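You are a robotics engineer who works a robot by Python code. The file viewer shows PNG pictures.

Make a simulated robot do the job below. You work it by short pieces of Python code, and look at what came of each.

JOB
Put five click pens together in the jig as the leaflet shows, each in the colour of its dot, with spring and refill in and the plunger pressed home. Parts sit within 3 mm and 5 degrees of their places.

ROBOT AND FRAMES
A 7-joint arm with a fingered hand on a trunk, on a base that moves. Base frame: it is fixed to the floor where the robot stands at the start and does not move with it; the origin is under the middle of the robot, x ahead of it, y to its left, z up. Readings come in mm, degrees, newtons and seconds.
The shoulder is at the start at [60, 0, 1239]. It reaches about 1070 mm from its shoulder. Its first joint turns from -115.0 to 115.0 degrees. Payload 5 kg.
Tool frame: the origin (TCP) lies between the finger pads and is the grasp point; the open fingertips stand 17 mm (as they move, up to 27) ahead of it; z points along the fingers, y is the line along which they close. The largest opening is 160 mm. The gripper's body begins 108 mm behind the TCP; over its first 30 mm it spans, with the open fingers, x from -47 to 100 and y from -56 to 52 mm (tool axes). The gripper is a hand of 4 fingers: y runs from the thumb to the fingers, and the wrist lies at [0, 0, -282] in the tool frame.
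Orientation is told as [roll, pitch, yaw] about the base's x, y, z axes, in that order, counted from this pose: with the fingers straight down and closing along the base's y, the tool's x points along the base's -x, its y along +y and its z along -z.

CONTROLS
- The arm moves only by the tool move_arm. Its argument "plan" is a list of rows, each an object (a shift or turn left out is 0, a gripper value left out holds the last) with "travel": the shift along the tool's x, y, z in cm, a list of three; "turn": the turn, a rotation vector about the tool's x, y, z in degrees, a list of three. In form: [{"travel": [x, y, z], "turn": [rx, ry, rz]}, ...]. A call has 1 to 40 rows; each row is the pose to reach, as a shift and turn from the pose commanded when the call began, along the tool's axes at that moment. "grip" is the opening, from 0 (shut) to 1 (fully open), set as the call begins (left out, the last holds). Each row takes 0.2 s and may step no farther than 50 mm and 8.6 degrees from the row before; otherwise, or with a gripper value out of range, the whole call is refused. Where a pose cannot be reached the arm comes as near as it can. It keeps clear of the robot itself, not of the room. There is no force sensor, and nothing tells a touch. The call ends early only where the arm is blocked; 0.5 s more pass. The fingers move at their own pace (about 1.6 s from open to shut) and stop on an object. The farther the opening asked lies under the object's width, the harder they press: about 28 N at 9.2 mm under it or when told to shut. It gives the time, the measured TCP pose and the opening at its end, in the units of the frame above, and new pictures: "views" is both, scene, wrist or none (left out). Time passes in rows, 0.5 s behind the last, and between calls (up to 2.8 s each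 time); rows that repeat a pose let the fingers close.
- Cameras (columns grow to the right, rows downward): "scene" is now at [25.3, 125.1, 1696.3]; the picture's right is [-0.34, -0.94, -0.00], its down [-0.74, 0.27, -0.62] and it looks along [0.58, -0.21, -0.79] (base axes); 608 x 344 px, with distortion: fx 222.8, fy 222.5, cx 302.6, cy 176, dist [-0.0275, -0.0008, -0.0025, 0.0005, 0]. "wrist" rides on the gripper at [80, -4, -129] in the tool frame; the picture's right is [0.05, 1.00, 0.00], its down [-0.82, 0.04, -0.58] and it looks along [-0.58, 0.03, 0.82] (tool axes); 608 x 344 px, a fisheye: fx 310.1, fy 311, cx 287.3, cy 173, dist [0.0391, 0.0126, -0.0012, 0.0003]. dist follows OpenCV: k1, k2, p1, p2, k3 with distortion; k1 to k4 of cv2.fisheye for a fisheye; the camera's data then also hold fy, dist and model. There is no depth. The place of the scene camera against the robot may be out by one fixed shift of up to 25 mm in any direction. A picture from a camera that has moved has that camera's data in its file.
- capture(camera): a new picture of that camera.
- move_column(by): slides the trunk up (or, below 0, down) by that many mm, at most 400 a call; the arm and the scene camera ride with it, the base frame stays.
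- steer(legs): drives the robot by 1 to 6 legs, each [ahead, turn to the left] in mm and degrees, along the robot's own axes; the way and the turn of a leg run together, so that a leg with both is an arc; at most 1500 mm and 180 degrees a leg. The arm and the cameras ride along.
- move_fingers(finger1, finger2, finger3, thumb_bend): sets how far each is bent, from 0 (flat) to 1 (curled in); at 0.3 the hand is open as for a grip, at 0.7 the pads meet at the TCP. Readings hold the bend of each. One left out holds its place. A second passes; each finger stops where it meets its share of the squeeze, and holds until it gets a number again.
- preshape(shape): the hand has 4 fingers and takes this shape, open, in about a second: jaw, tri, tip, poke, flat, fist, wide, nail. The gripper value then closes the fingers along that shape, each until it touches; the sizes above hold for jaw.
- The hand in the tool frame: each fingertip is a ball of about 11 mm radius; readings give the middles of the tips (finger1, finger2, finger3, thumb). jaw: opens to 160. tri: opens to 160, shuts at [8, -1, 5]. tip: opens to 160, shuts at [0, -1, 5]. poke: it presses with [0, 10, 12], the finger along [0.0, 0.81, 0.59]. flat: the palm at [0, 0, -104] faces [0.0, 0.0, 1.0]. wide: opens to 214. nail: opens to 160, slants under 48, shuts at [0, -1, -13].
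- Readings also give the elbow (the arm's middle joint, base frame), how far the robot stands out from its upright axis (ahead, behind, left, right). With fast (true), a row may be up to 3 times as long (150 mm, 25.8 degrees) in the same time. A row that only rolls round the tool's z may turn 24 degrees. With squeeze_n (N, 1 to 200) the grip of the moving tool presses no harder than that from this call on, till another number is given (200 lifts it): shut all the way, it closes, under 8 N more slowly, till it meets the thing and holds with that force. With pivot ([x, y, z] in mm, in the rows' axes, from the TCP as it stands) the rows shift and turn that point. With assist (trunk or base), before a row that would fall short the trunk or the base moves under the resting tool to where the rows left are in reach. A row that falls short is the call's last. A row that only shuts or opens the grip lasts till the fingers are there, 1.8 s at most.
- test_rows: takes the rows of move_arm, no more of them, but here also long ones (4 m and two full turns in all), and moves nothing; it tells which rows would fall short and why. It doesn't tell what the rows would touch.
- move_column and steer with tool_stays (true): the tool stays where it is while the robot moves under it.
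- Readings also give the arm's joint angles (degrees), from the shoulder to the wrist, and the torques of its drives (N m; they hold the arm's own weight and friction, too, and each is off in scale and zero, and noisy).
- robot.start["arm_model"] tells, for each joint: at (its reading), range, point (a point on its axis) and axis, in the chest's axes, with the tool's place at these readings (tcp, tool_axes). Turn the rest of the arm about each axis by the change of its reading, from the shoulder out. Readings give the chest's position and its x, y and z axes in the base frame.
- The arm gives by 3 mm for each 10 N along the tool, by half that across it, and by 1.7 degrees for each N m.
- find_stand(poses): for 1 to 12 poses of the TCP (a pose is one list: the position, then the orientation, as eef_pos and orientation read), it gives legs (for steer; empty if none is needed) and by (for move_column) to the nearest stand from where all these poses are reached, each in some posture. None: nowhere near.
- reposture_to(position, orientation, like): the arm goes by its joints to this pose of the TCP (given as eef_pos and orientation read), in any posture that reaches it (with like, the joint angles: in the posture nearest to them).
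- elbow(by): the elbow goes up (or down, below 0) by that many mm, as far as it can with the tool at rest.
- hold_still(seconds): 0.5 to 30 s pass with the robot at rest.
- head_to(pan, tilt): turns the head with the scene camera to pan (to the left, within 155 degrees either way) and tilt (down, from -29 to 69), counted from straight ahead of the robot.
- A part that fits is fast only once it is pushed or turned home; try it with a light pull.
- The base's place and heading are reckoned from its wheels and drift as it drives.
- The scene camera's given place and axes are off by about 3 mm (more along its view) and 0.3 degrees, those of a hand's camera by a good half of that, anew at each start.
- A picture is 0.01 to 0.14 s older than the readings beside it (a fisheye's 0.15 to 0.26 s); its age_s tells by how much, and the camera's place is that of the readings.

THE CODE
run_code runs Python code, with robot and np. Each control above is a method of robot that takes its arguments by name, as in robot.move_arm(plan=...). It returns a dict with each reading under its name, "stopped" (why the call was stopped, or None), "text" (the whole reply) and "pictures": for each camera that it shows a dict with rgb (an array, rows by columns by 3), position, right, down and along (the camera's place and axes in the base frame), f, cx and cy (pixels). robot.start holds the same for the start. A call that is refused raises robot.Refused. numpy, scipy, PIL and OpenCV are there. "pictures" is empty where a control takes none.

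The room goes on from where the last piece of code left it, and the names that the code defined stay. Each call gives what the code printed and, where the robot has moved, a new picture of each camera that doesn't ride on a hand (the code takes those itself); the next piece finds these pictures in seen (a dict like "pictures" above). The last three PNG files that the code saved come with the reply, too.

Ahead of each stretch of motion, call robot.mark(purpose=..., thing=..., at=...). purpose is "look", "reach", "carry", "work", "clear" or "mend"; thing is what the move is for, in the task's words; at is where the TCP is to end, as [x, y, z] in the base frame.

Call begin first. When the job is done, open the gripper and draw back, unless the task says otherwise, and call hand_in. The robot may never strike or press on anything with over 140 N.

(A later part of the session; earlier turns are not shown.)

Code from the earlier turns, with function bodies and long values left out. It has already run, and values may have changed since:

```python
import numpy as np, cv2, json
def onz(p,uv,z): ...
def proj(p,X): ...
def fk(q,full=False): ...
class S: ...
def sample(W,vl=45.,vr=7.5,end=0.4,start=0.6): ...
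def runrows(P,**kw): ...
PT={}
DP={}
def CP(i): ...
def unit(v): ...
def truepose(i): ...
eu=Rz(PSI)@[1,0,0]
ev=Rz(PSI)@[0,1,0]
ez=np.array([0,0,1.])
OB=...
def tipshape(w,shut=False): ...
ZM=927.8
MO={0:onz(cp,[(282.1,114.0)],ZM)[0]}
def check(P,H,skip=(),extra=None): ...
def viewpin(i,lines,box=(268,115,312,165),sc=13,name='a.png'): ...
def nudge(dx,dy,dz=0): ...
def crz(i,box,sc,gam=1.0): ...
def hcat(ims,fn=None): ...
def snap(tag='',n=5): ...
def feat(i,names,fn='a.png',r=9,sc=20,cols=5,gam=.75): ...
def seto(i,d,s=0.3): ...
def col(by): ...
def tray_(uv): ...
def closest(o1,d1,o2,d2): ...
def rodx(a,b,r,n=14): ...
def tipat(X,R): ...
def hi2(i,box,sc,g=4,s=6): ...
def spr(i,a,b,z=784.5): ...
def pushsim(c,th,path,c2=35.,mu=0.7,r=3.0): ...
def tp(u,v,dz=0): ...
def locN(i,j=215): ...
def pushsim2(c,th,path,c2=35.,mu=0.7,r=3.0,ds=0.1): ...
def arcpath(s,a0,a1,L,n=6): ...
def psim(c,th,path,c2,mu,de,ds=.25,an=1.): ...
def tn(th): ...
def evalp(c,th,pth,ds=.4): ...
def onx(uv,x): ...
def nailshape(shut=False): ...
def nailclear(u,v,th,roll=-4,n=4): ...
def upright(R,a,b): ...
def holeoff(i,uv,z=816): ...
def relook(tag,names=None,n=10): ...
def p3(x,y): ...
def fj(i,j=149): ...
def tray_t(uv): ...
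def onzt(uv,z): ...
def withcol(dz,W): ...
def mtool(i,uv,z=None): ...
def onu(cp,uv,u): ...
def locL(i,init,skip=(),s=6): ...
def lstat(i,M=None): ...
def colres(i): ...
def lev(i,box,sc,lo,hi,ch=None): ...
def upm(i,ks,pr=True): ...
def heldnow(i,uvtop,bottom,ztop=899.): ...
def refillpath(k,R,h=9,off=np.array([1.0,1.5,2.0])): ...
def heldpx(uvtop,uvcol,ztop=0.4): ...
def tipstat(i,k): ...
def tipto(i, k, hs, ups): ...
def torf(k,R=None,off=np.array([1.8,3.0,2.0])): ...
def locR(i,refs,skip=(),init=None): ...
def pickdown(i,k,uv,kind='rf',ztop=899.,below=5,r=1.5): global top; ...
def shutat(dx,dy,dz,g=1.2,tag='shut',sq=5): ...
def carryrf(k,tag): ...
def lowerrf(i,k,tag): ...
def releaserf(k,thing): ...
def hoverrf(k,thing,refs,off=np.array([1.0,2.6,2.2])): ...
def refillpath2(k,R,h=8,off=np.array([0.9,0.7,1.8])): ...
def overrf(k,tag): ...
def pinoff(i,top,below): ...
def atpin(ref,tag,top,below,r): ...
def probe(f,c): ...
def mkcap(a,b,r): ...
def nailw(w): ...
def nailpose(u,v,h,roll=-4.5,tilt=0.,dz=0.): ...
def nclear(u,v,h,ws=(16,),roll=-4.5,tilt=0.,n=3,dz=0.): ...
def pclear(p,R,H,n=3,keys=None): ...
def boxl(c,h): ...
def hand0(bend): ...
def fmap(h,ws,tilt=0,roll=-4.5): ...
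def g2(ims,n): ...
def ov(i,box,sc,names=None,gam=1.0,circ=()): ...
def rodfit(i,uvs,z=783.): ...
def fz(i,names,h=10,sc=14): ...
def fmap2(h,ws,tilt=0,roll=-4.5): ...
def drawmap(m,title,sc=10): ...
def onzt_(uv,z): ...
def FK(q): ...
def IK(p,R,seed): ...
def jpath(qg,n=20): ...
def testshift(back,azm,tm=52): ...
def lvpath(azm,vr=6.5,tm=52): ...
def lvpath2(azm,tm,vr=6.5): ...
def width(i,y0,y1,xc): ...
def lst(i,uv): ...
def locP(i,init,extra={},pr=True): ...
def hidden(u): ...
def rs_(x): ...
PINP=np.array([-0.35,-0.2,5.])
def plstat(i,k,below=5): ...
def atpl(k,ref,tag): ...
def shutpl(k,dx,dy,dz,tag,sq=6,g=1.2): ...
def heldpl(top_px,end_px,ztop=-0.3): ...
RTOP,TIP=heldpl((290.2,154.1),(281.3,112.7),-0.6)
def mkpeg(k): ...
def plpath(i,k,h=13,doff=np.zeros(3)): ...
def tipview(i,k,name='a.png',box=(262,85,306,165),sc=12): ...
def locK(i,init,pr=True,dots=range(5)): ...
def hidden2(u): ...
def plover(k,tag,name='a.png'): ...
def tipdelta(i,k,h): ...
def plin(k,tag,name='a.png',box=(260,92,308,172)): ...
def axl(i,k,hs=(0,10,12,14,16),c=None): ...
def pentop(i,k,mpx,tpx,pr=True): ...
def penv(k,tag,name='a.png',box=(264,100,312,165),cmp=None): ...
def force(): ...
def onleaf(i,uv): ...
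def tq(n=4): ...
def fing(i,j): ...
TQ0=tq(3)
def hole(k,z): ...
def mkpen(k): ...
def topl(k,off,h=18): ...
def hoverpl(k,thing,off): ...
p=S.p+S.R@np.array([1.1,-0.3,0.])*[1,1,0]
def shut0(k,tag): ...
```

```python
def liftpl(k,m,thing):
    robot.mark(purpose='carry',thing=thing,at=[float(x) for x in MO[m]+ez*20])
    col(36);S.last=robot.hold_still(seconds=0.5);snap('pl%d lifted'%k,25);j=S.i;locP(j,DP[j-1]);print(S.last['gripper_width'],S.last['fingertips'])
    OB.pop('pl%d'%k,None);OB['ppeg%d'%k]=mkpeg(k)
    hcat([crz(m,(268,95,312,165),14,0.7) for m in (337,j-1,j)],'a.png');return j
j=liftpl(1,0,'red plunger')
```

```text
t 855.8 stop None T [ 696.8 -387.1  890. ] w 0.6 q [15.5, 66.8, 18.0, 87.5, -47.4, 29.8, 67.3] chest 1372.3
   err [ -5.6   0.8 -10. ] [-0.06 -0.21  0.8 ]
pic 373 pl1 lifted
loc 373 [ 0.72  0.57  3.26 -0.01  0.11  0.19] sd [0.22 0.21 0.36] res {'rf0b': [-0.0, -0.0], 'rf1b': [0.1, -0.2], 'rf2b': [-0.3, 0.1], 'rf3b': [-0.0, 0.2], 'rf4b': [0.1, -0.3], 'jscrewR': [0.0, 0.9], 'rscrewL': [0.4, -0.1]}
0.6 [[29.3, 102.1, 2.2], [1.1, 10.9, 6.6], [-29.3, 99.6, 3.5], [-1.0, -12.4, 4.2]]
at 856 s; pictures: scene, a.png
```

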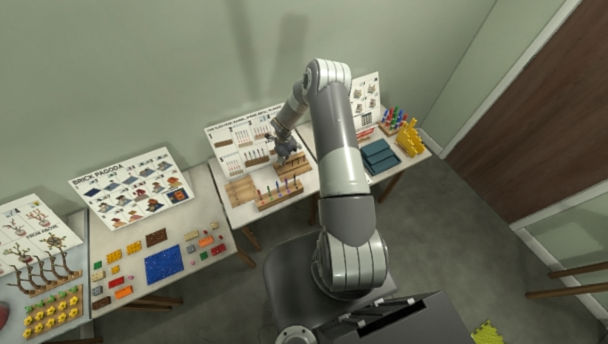

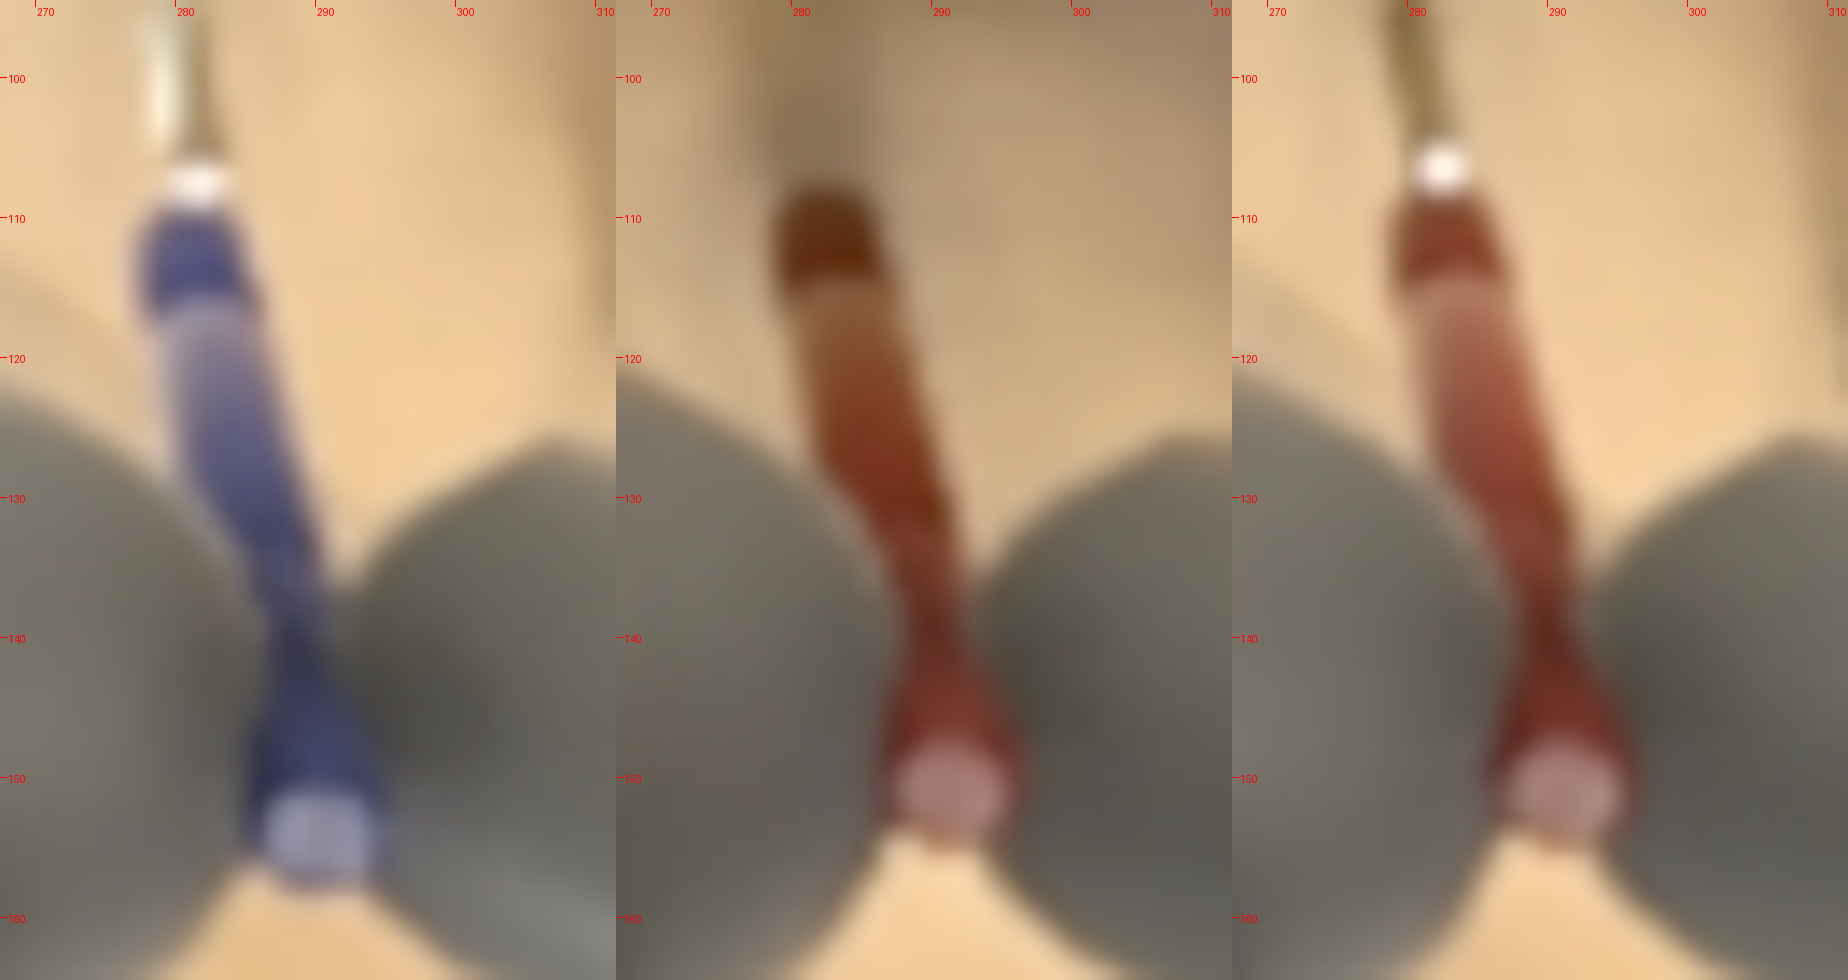

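```python
def carrypl(j,m,tag,doff):
    pt,Rt=truepose(j);S.off=pt-S.p;ax=Rt@unit(TIP-RTOP);print('lean',np.degrees([ax@eu,ax@ev]).round(2))
    P=sample(plpath(j,m,doff=doff),vl=24,start=0.45,end=0.25)
    check(P,tipshape(5,True),extra=rodx(RTOP,TIP,2.7))
    runrows(P);S.last=robot.hold_still(seconds=0.6);snap(tag,25);i=S.i
    print(S.last['gripper_width'],S.last['fingertips'])
    locK(i,[1.6,1.0,2.2,0,-.05,0]);upm(i,[m]);tipstat(i,m);tipview(i,m)
    ov(i,(0,0,608,344),3,['m0','m1','m2','m3','m4','d0','d1','d2','d3','d4','jscrewL','jscrewR','rscrewL','rf0b','rf1b','rf2b','rf3b','rf4b'],0.9).save('b.png');return i
RTOP,TIP=heldpl((291.2,150.9),(282.6,111.1),0.3);print(RTOP,TIP)
locK(361,DP[361],pr=False);upm(361,[0,1])
i=carrypl(373,0,'pl over red',-(1.5*eu+1.2*ev))
```

```text
[0.56 0.33 0.3 ] [-3.13 -4.6  56.66]
mouth 0 [ 567.9 -190.1  927.8] -> [ 568.1 -190.2  927.8]
mouth 1 [ 566.3 -237.7  927.8] -> [ 566.7 -237.8  927.8]
lean [0.09 0.55]
q range [ -9.  43.  13.  89. -47.  21.  68.] [ 15.  65.  19. 118. -46.  30. 100.] max step [3.2 3.  1.  3.1 0.3 1.2 3.6]
14 rows; nearest: [(9.2, 'bar0', 'part', 13), (12.2, 'ppeg1', 'part', 0), (27.2, 'bar1', 'part', 10), (32.0, 'pl2', 'part', 0)]
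every row is in reach
t 859.6 stop None T [ 564.8 -191.6  995.9] w 0.6 q [-8.8, 42.9, 12.6, 118.5, -44.8, 20.8, 98.2] chest 1372.2
   err [-7.5 -1.4 -7.9] [0.15 0.16 0.7 ]
pic 374 pl over red
0.6 [[29.3, 102.1, 2.2], [1.1, 10.9, 6.6], [-29.3, 99.6, 3.5], [-1.0, -12.4, 4.2]]
loc 374 [ 2.33  0.53  2.09 -0.05 -0.03  0.07] sd [0.49 0.39 0.71] res {'jscrewL': [0.1, -0.2], 'rscrewL': [0.4, 0.1], 'rf0b': [-0.2, -0.2], 'rf1b': [-0.0, -0.1], 'rf2b': [-0.1, -0.0], 'rf3b': [0.1, 0.2], 'd0': [0.0, 0.1], 'd1': [-0.1, 0.0]}
mouth 0 [ 568.1 -190.2  927.8] -> [ 567.8 -191.1  927.8]
tip above mouth 13.5 shift T [ 0.76 -1.19] lean deg [-0.32  0.23]
at 860 s; pictures: scene, a.png, b.png
```

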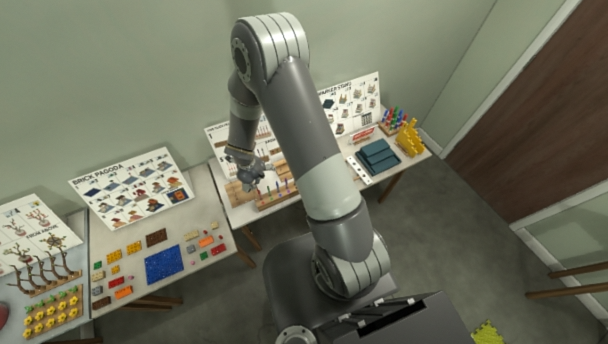

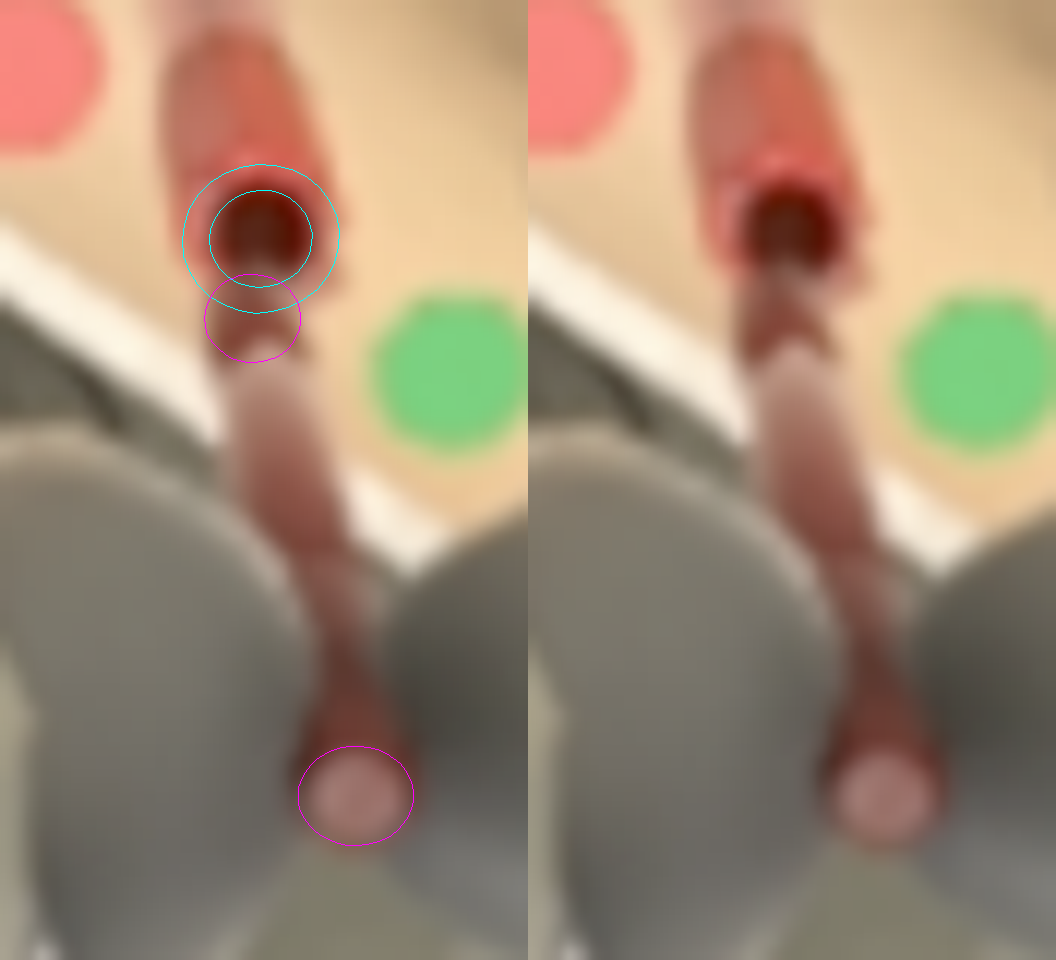

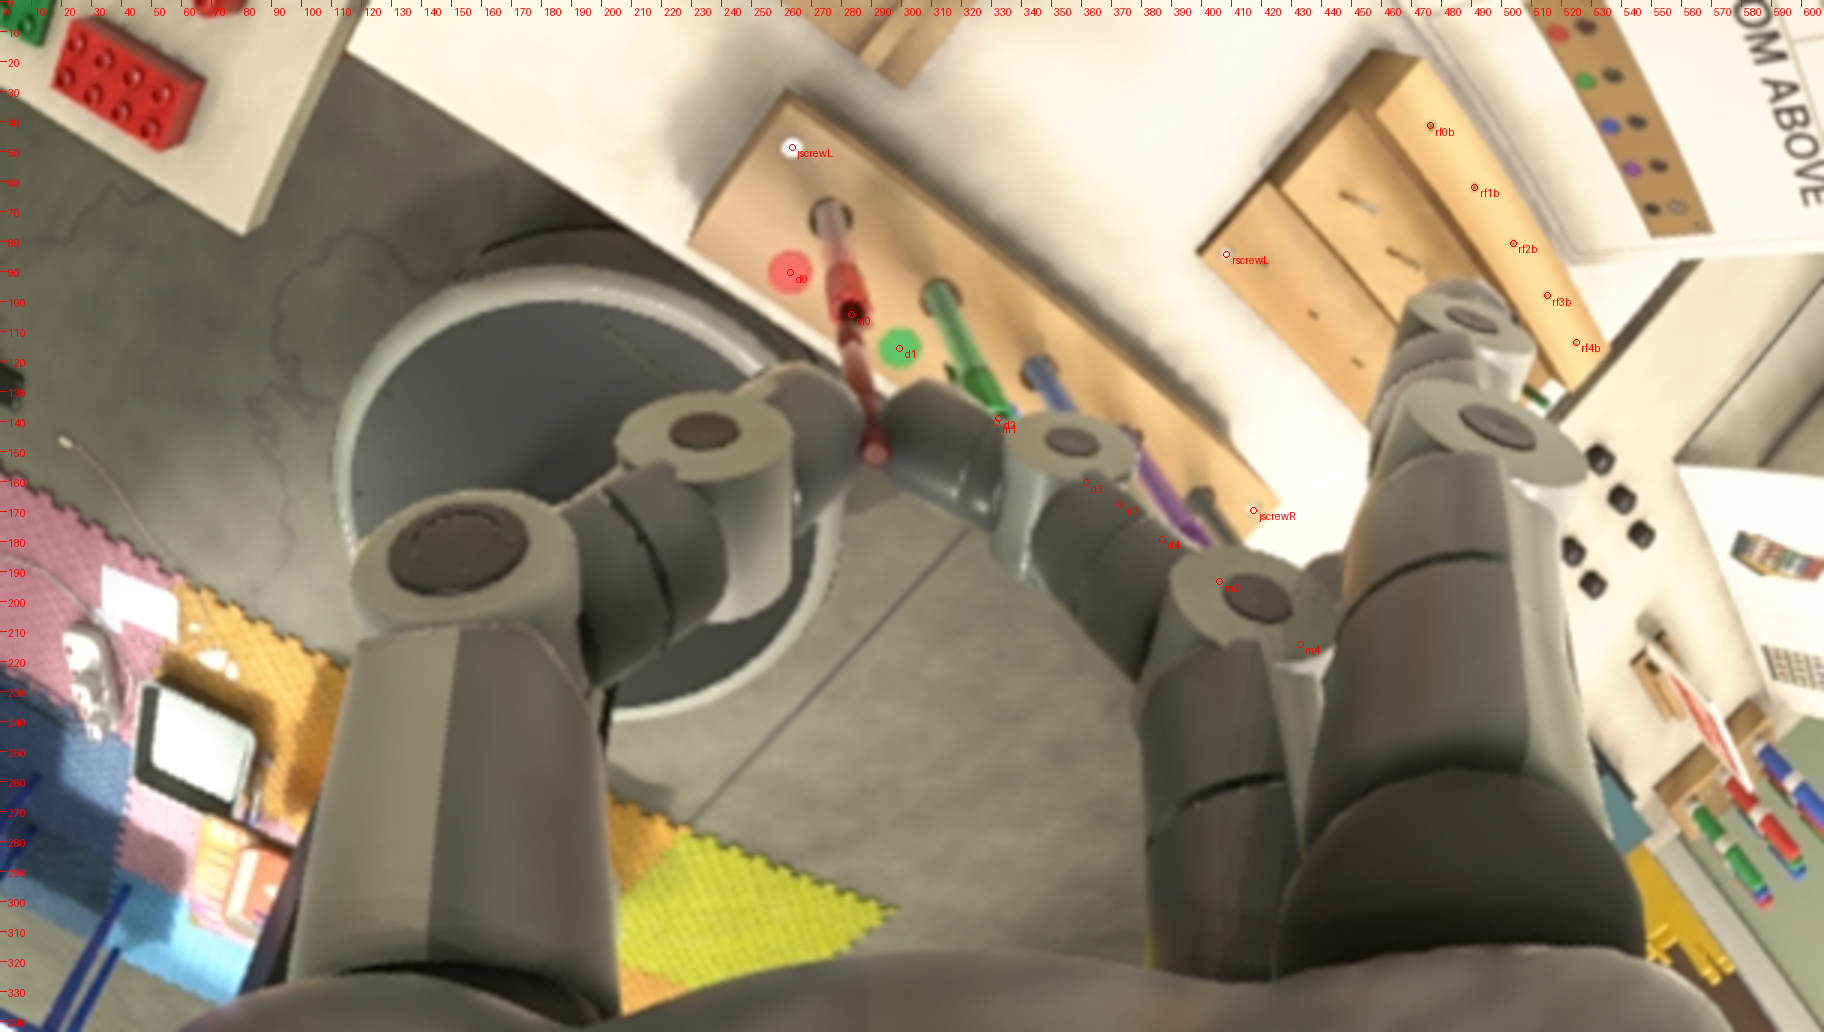

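```python
def lowerpl(i,m,tag,h=3.2,g=0.9):
    d=tipdelta(i,m,h)*[g,g,1]
    runrows([(S.p+d*[.8,.8,.4],S.R),(S.p+d*[1,1,.85],S.R),(S.p+d,S.R)]);S.last=robot.hold_still(seconds=0.5)
    return plover(m,tag)
MO[0]=onz(CP(374),[(283.3,104.2)],ZM)[0];PT['m0']=MO[0].copy()
i=lowerpl(374,0,'pl over red b')
```

```text
t 861.0 stop None T [ 565.9 -191.4  983.6] w 0.6 q [-9.6, 44.4, 11.5, 117.9, -45.0, 19.4, 99.0] chest 1372.2
   err [-7.5 -0.2 -9.9] [0.15 0.16 0.7 ]
pic 375 pl over red b
loc 375 [ 1.23  0.97  1.22 -0.05 -0.04  0.01] sd [0.47 0.36 0.73] res {'jscrewL': [-0.0, 0.1], 'rscrewL': [0.6, 0.0], 'rf0b': [-0.1, -0.1], 'rf1b': [-0.2, -0.0], 'rf2b': [0.0, -0.1], 'rf3b': [-0.0, 0.2], 'rf4b': [0.0, 0.0], 'd0': [-0.1, -0.1]}
tip above mouth 1.5 shift T [ 0.37 -0.33] lean deg [-0.24  0.06]
mouth px [283.17 110.15] tip px [282.6 111.1] 0.6
at 862 s; pictures: scene, a.png
```

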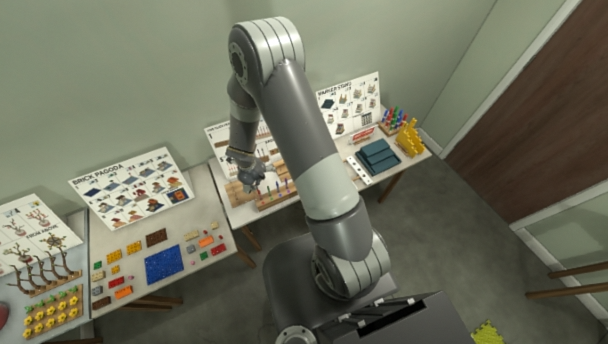

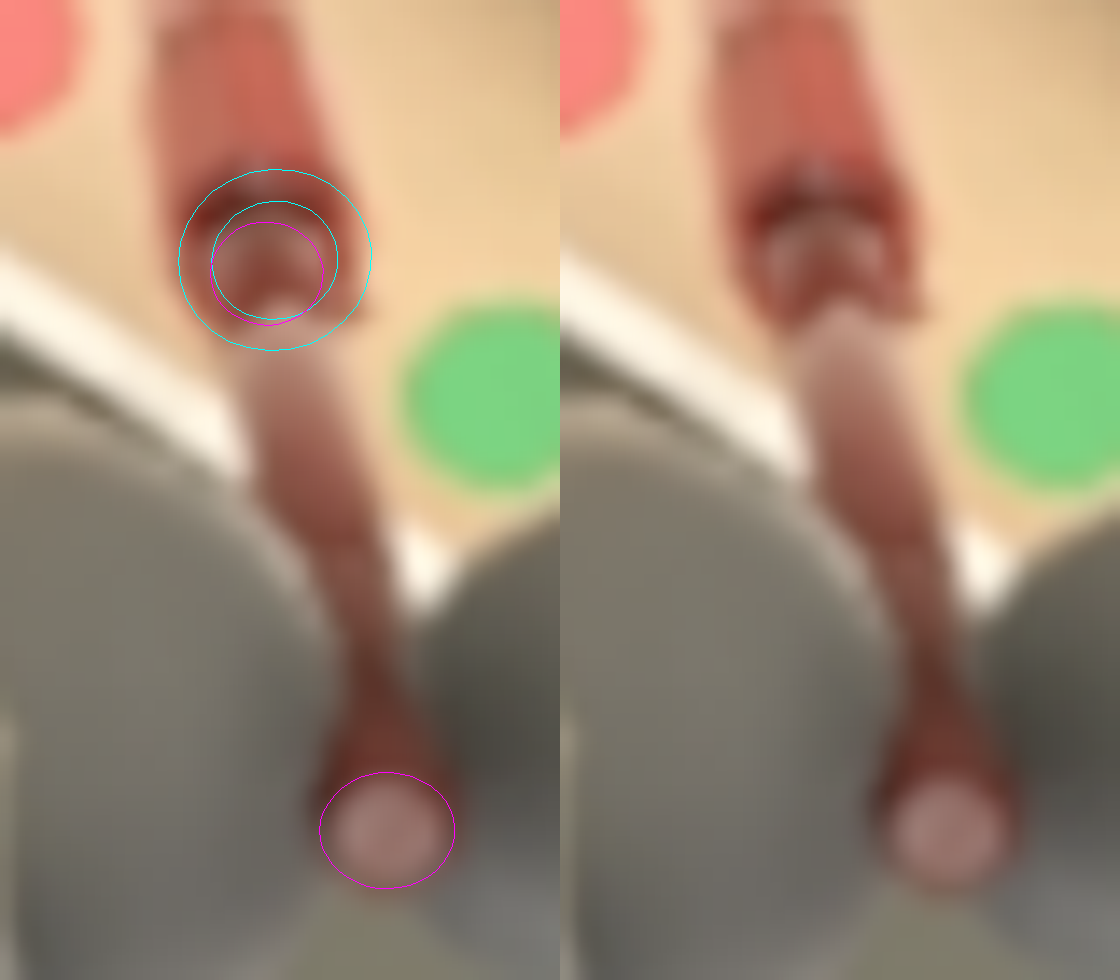

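```python
col(-7);S.last=robot.hold_still(seconds=0.5)
i=plin(0,'pl in red a')
```

```text
t 862.2 stop None T [ 567.1 -191.8  979.1] w 0.6 q [-9.5, 44.3, 11.7, 117.9, -45.2, 19.6, 99.2] chest 1366.0
   err [-6.2 -0.4 -7.4] [0.15 0.02 0.79]
pic 376 pl in red a
top above mouth 51.5 n 8 [ 1.26 -0.15  1.61 -0.06 -0.    0.05]
tip above mouth -5.2 shift T [-0.13 -0.62] lean deg [-0.31  0.06]
0.6 [1.1, 10.9, 6.6] [-1.0, -12.4, 4.2] [0.63, -22.53, 2.1, -5.84, -0.11, -0.24, 0.15]
at 863 s; pictures: scene, a.png
```

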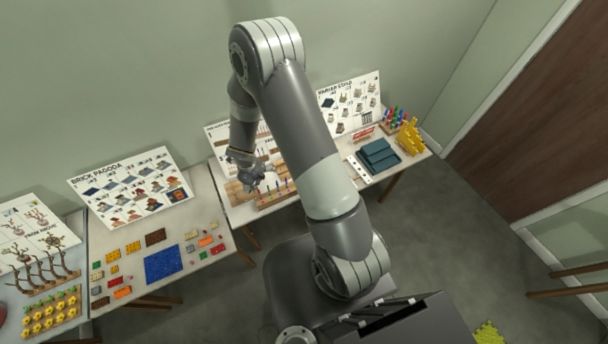

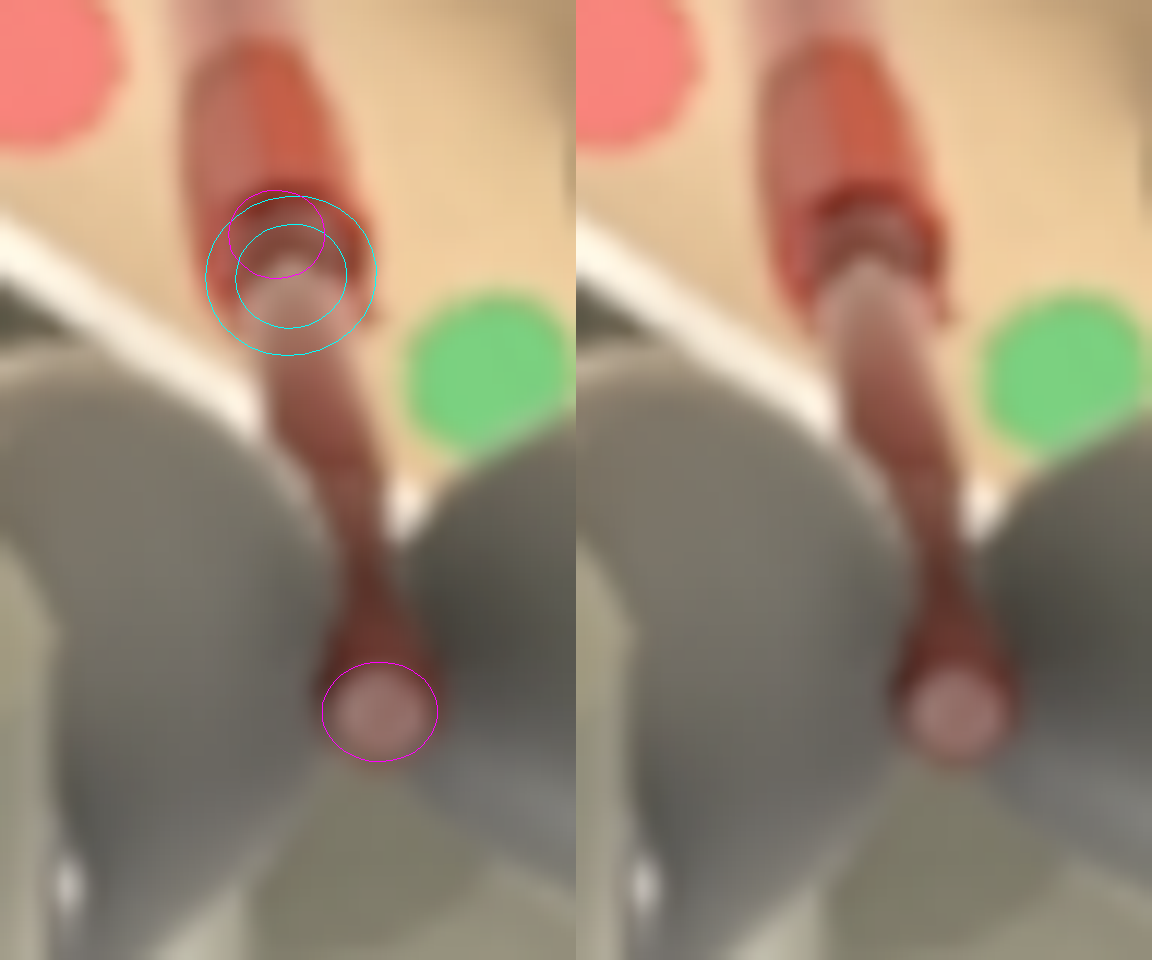

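```python
def pinchh(i):
    pt,Rt=truepose(i);return (pt+Rt@PINP)[2]-ZM
def presscl(i,m):
    pt,Rt=truepose(i);p=pt-ez*(pinchh(i)-9);keys=[k for k in OB if k not in('bar%d'%m,'pen%d'%m)]
    print('room at press',pclear(p,Rt,tipshape(0,True),3,keys),pclear(p,Rt,tipshape(14),3,keys))
presscl(376,0)
def deeppl(i,m,tag):
    col(-(pinchh(i)-22));S.last=robot.hold_still(seconds=0.5);return plin(m,tag)
i=deeppl(376,0,'pl in red b')
```

```text
room at press [(20.3, 'pen2', 'f3tip'), (21.1, 'bar1', 'f2tip'), (24.6, 'bar2', 'f3tip')] [(18.5, 'bar1', 'f2tip'), (41.8, 'pen2', 'f3tip'), (47.4, 'bar3', 'f3tip')]
t 863.8 stop None T [ 565.7 -191.   953.3] w 0.6 q [-9.6, 44.1, 11.6, 118.0, -44.7, 19.6, 98.7] chest 1339.2
   err [-7.8  0.1 -8.4] [0.08 0.23 0.8 ]
pic 377 pl in red b
top above mouth 27.4 n 8 [ 3.77 -0.01  2.14 -0.11 -0.02  0.09]
tip above mouth -29.3 shift T [ 0.25 -0.03] lean deg [-0.29  0.13]
1.2 [1.1, 10.9, 6.6] [-1.0, -12.4, 4.2] [0.2, -22.34, 2.21, -6.1, -0.14, -0.22, 0.14]
at 864 s; pictures: scene, a.png
```

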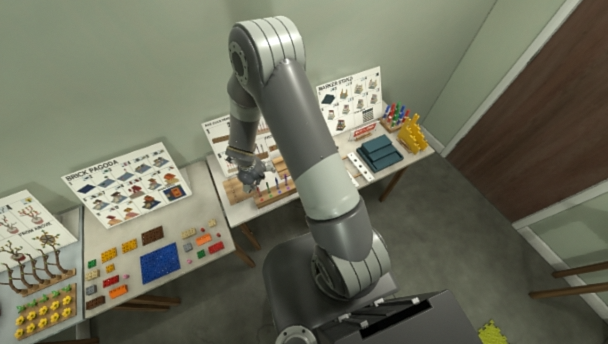

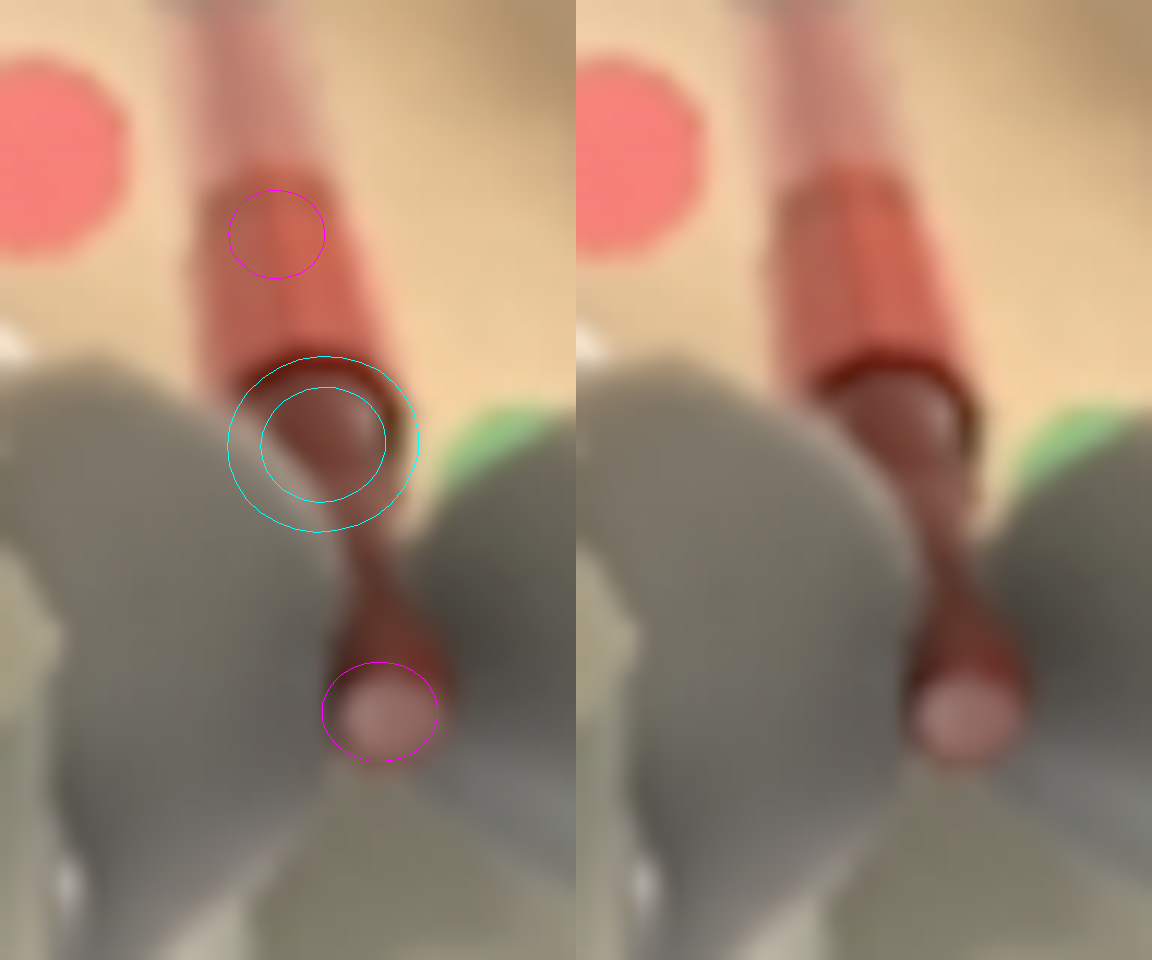

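```python
def droppl(m,tag):
    runrows([(S.p,S.R)],grip=12/160,squeeze_n=30);S.last=robot.hold_still(seconds=0.5)
    snap(tag,25);i=S.i;locK(i,DP[i-1],pr=False);print(S.last['gripper_width'],'pinch',pinchh(i).round(1))
    viewpin(i,axl(i,m,(0,10)),box=(264,95,312,160),sc=14);print([proj(CP(i),MO[m]+ez*h)[0].round(1) for h in (0,10)]);return i
i=droppl(0,'pl red released')
```

```text
t 865.6 stop None T [ 565.4 -191.2  953.2] w 11.4 q [-9.6, 44.1, 11.6, 118.0, -44.7, 19.6, 98.7] chest 1339.3
   err [-8.  -0.1 -8.5] [0.08 0.09 0.69]
pic 378 pl red released
11.4 pinch 22.5
[array([286.5, 128.8]), array([288. , 136.2])]
at 866 s; pictures: scene, a.png
```

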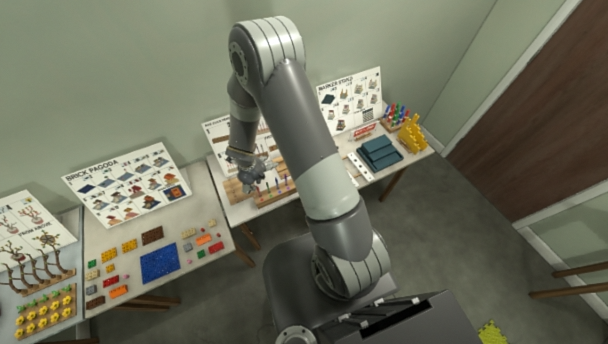

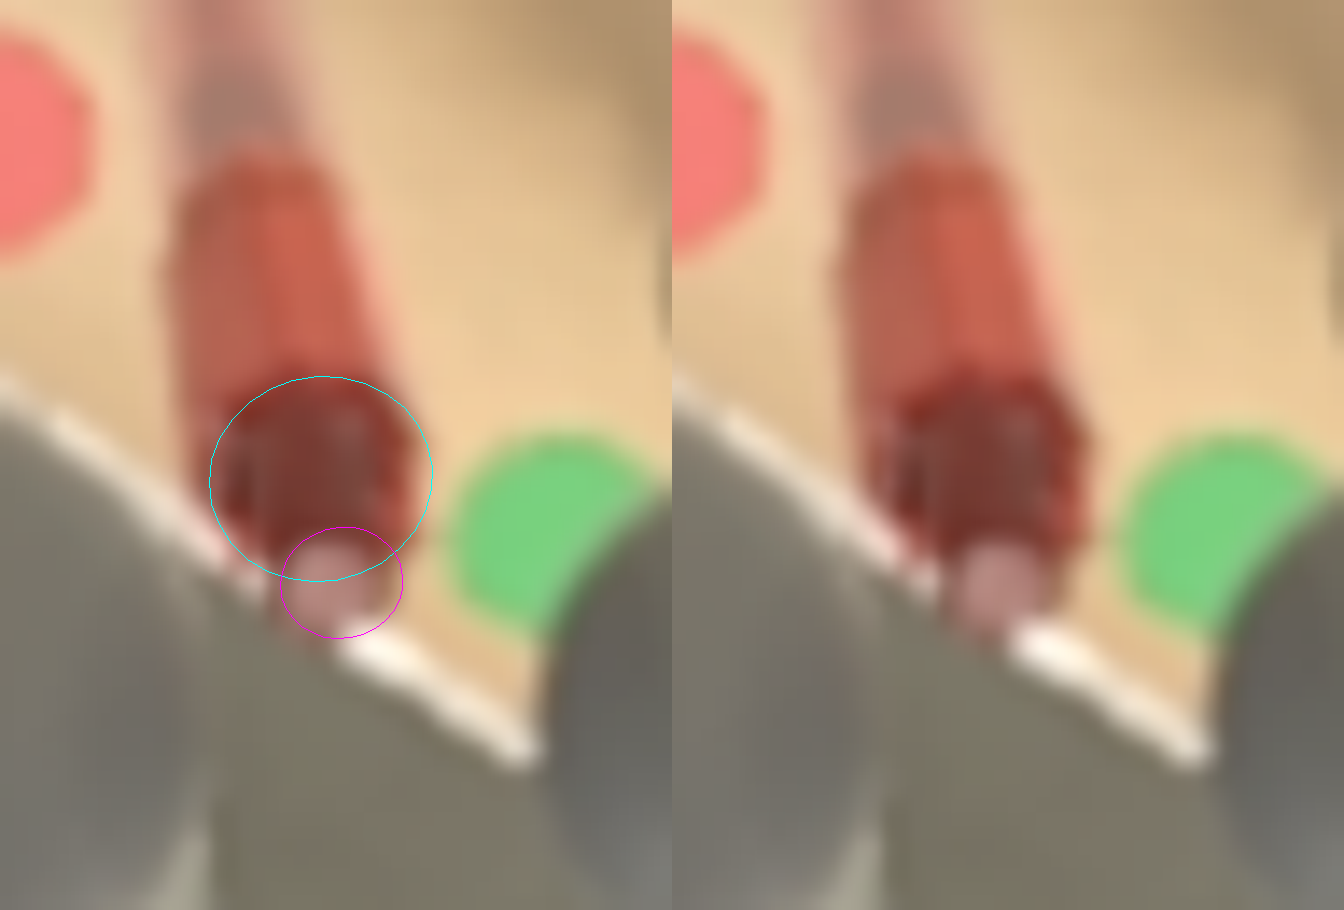

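```python
M,X,h=pentop(378,0,(285.6,128.3),(286.9,136.5))
def presspl(i,m,thing):
    global TQ0
    robot.mark(purpose='work',thing=thing,at=[float(x) for x in MO[m]+ez*16])
    runrows([(S.p,S.R)],grip=0.0,squeeze_n=28);TQ0=np.array(S.last['joint torques'])
    col(-(pinchh(i)-3.5));t_=tq(2)
    q=np.array(S.last['joint angles'],float);pp,RR,ax,pt=fk(q,True);J=np.cross(ax,pp-pt)/1000
    print('F~',round(-(t_-TQ0)[1]/J[1,2],1))
    return penv(m,thing+' pressed',cmp=[360],box=(264,92,312,165))
i=presspl(378,0,'red plunger')
```

```text
mouth [ 567.9 -190.4  927.8] top over mouth 11.0 res [ 0.28 -0.05] pinch over top 11.5 shift tool [ 0.88 -0.51  0.01]
t 867.2 stop None T [ 565.4 -191.2  953.2] w 0.0 q [-9.6, 44.1, 11.6, 118.0, -44.7, 19.6, 98.7] chest 1339.3
   err [-8.  -0.1 -8.5] [0.08 0.09 0.69]
t 868.1 stop None T [ 565.5 -191.4  941.8] w 0.0 q [-8.9, 43.4, 12.3, 118.1, -45.1, 20.2, 98.6] chest 1321.3
   err [-7.9 -0.3 -0.9] [ 0.36 -0.19  0.79]
torque [  0.3  -13.12   1.01  -2.1    0.05   0.05   0.06] sd [0.04 0.03 0.41 0.32 0.04 0.02 0.08]
F~ 20.5
pic 379 red plunger pressed
pinch over mouth 10.8 n 8 w 0.0 [0.1, 5.1, 5.4] [0.2, -6.7, 1.4] [0.33, -13.15, 1.42, -1.78, 0.01, 0.07, -0.02] mouth px [288.4 139.6]
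at 869 s; pictures: scene, a.png
```

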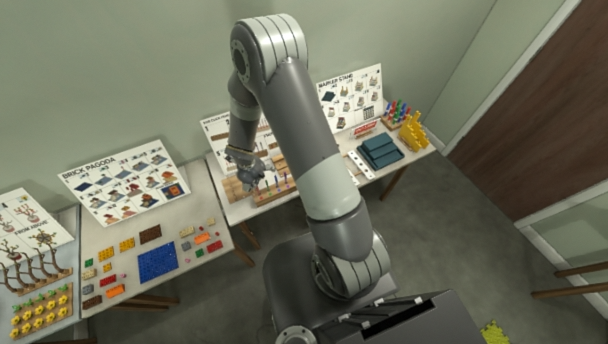

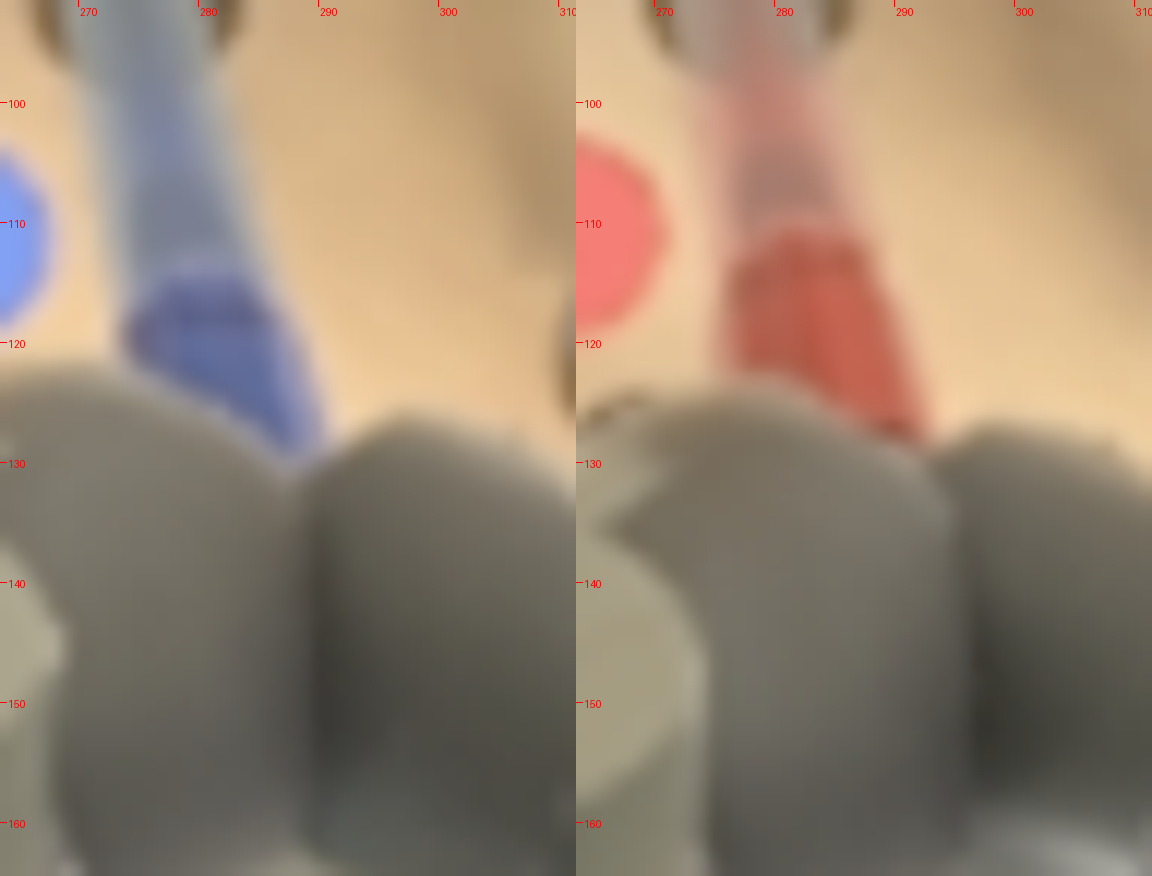

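```python
def offpl(m,tag):
    col(20)
    runrows([(S.p,S.R)],grip=13/160,squeeze_n=30);S.last=robot.hold_still(seconds=0.6)
    snap(tag,25);i=S.i;locK(i,DP[i-1],pr=False);print(S.last['gripper_width'],'pinch',pinchh(i).round(1))
    viewpin(i,axl(i,m,(0,11.3),c=hole(m,ZM)),box=(264,95,312,160),sc=14);print([proj(CP(i),hole(m,ZM+h))[0].round(1) for h in (0,11.3)]);return i
i=offpl(0,'red pen after press')
```

```text
t 870.1 stop None T [ 565.5 -190.1  953. ] w 0.0 q [-9.5, 44.3, 11.6, 117.9, -45.0, 19.5, 99.0] chest 1341.4
   err [-8.1  1.  -9.7] [0.08 0.09 0.79]
t 871.2 stop None T [ 565.4 -190.3  953.2] w 12.2 q [-9.6, 44.2, 11.6, 117.9, -45.1, 19.5, 99.0] chest 1341.5
   err [-8.2  0.8 -9.5] [0.   0.02 0.69]
pic 380 red pen after press
12.3 pinch 23.0
[array([285.7, 127.3]), array([287.4, 135.6])]
at 872 s; pictures: scene, a.png
```

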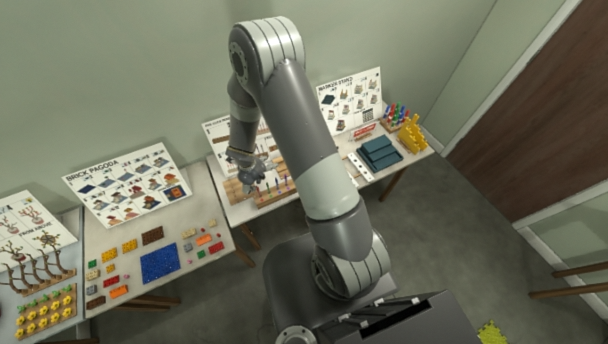

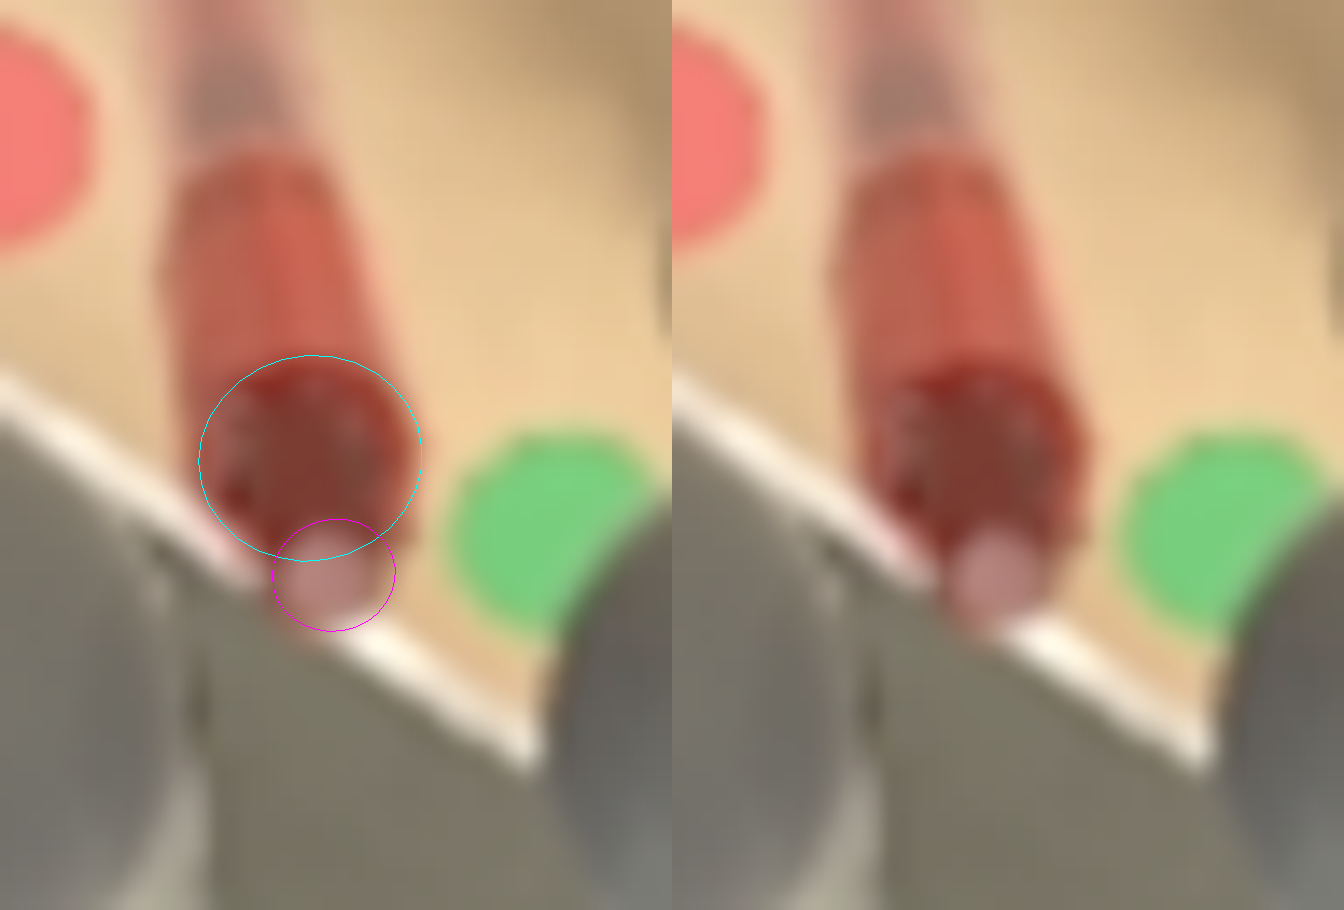

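```python
M,X,h=pentop(380,0,(285.3,127.7),(286.6,135.9))
def pullpl(i,m,thing):
    col(-(pinchh(i)-10.0))
    runrows([(S.p,S.R)],grip=1.2/160,squeeze_n=6);S.last=robot.hold_still(seconds=0.6)
    j=penv(m,thing+' pinched',name='b.png')
    col(8);S.last=robot.hold_still(seconds=0.5)
    return penv(m,thing+' pulled')
i=pullpl(380,0,'red pen')
```

```text
mouth [ 568.  -190.1  927.8] top over mouth 11.0 res [ 0.26 -0.05] pinch over top 12.0 shift tool [ 1.04 -0.66  0.01]
t 872.7 stop None T [ 566.3 -191.   942.3] w 12.3 q [-9.5, 44.1, 11.6, 118.0, -44.8, 19.6, 98.7] chest 1327.2
   err [-7.2  0.3 -7.4] [0.15 0.02 0.59]
t 874.0 stop None T [ 566.4 -190.9  941.8] w 1.4 q [-9.5, 44.2, 11.6, 117.9, -44.8, 19.6, 98.7] chest 1327.3
   err [-7.1  0.4 -7.9] [0.15 0.02 0.59]
pic 381 red pen pinched
pinch over mouth 10.1 n 8 w 0.7 [0.3, 10.4, 6.2] [-0.6, -13.4, 3.7] [0.68, -21.91, 1.71, -5.33, -0.2, -0.19, 0.1] mouth px [288.4 138.8]
t 875.4 stop None T [ 565.7 -191.7  949. ] w 0.7 q [-9.6, 44.4, 11.4, 117.9, -45.0, 19.3, 99.0] chest 1335.7
   err [-7.7 -0.5 -8.7] [0.01 0.16 0.69]
pic 382 red pen pulled
pinch over mouth 18.2 n 8 w 0.7 [0.3, 10.4, 6.2] [-0.6, -13.4, 3.7] [0.49, -22.58, 1.73, -6.36, -0.28, -0.14, 0.13] mouth px [286.2 131.7]
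at 876 s; pictures: scene, b.png, a.png
```

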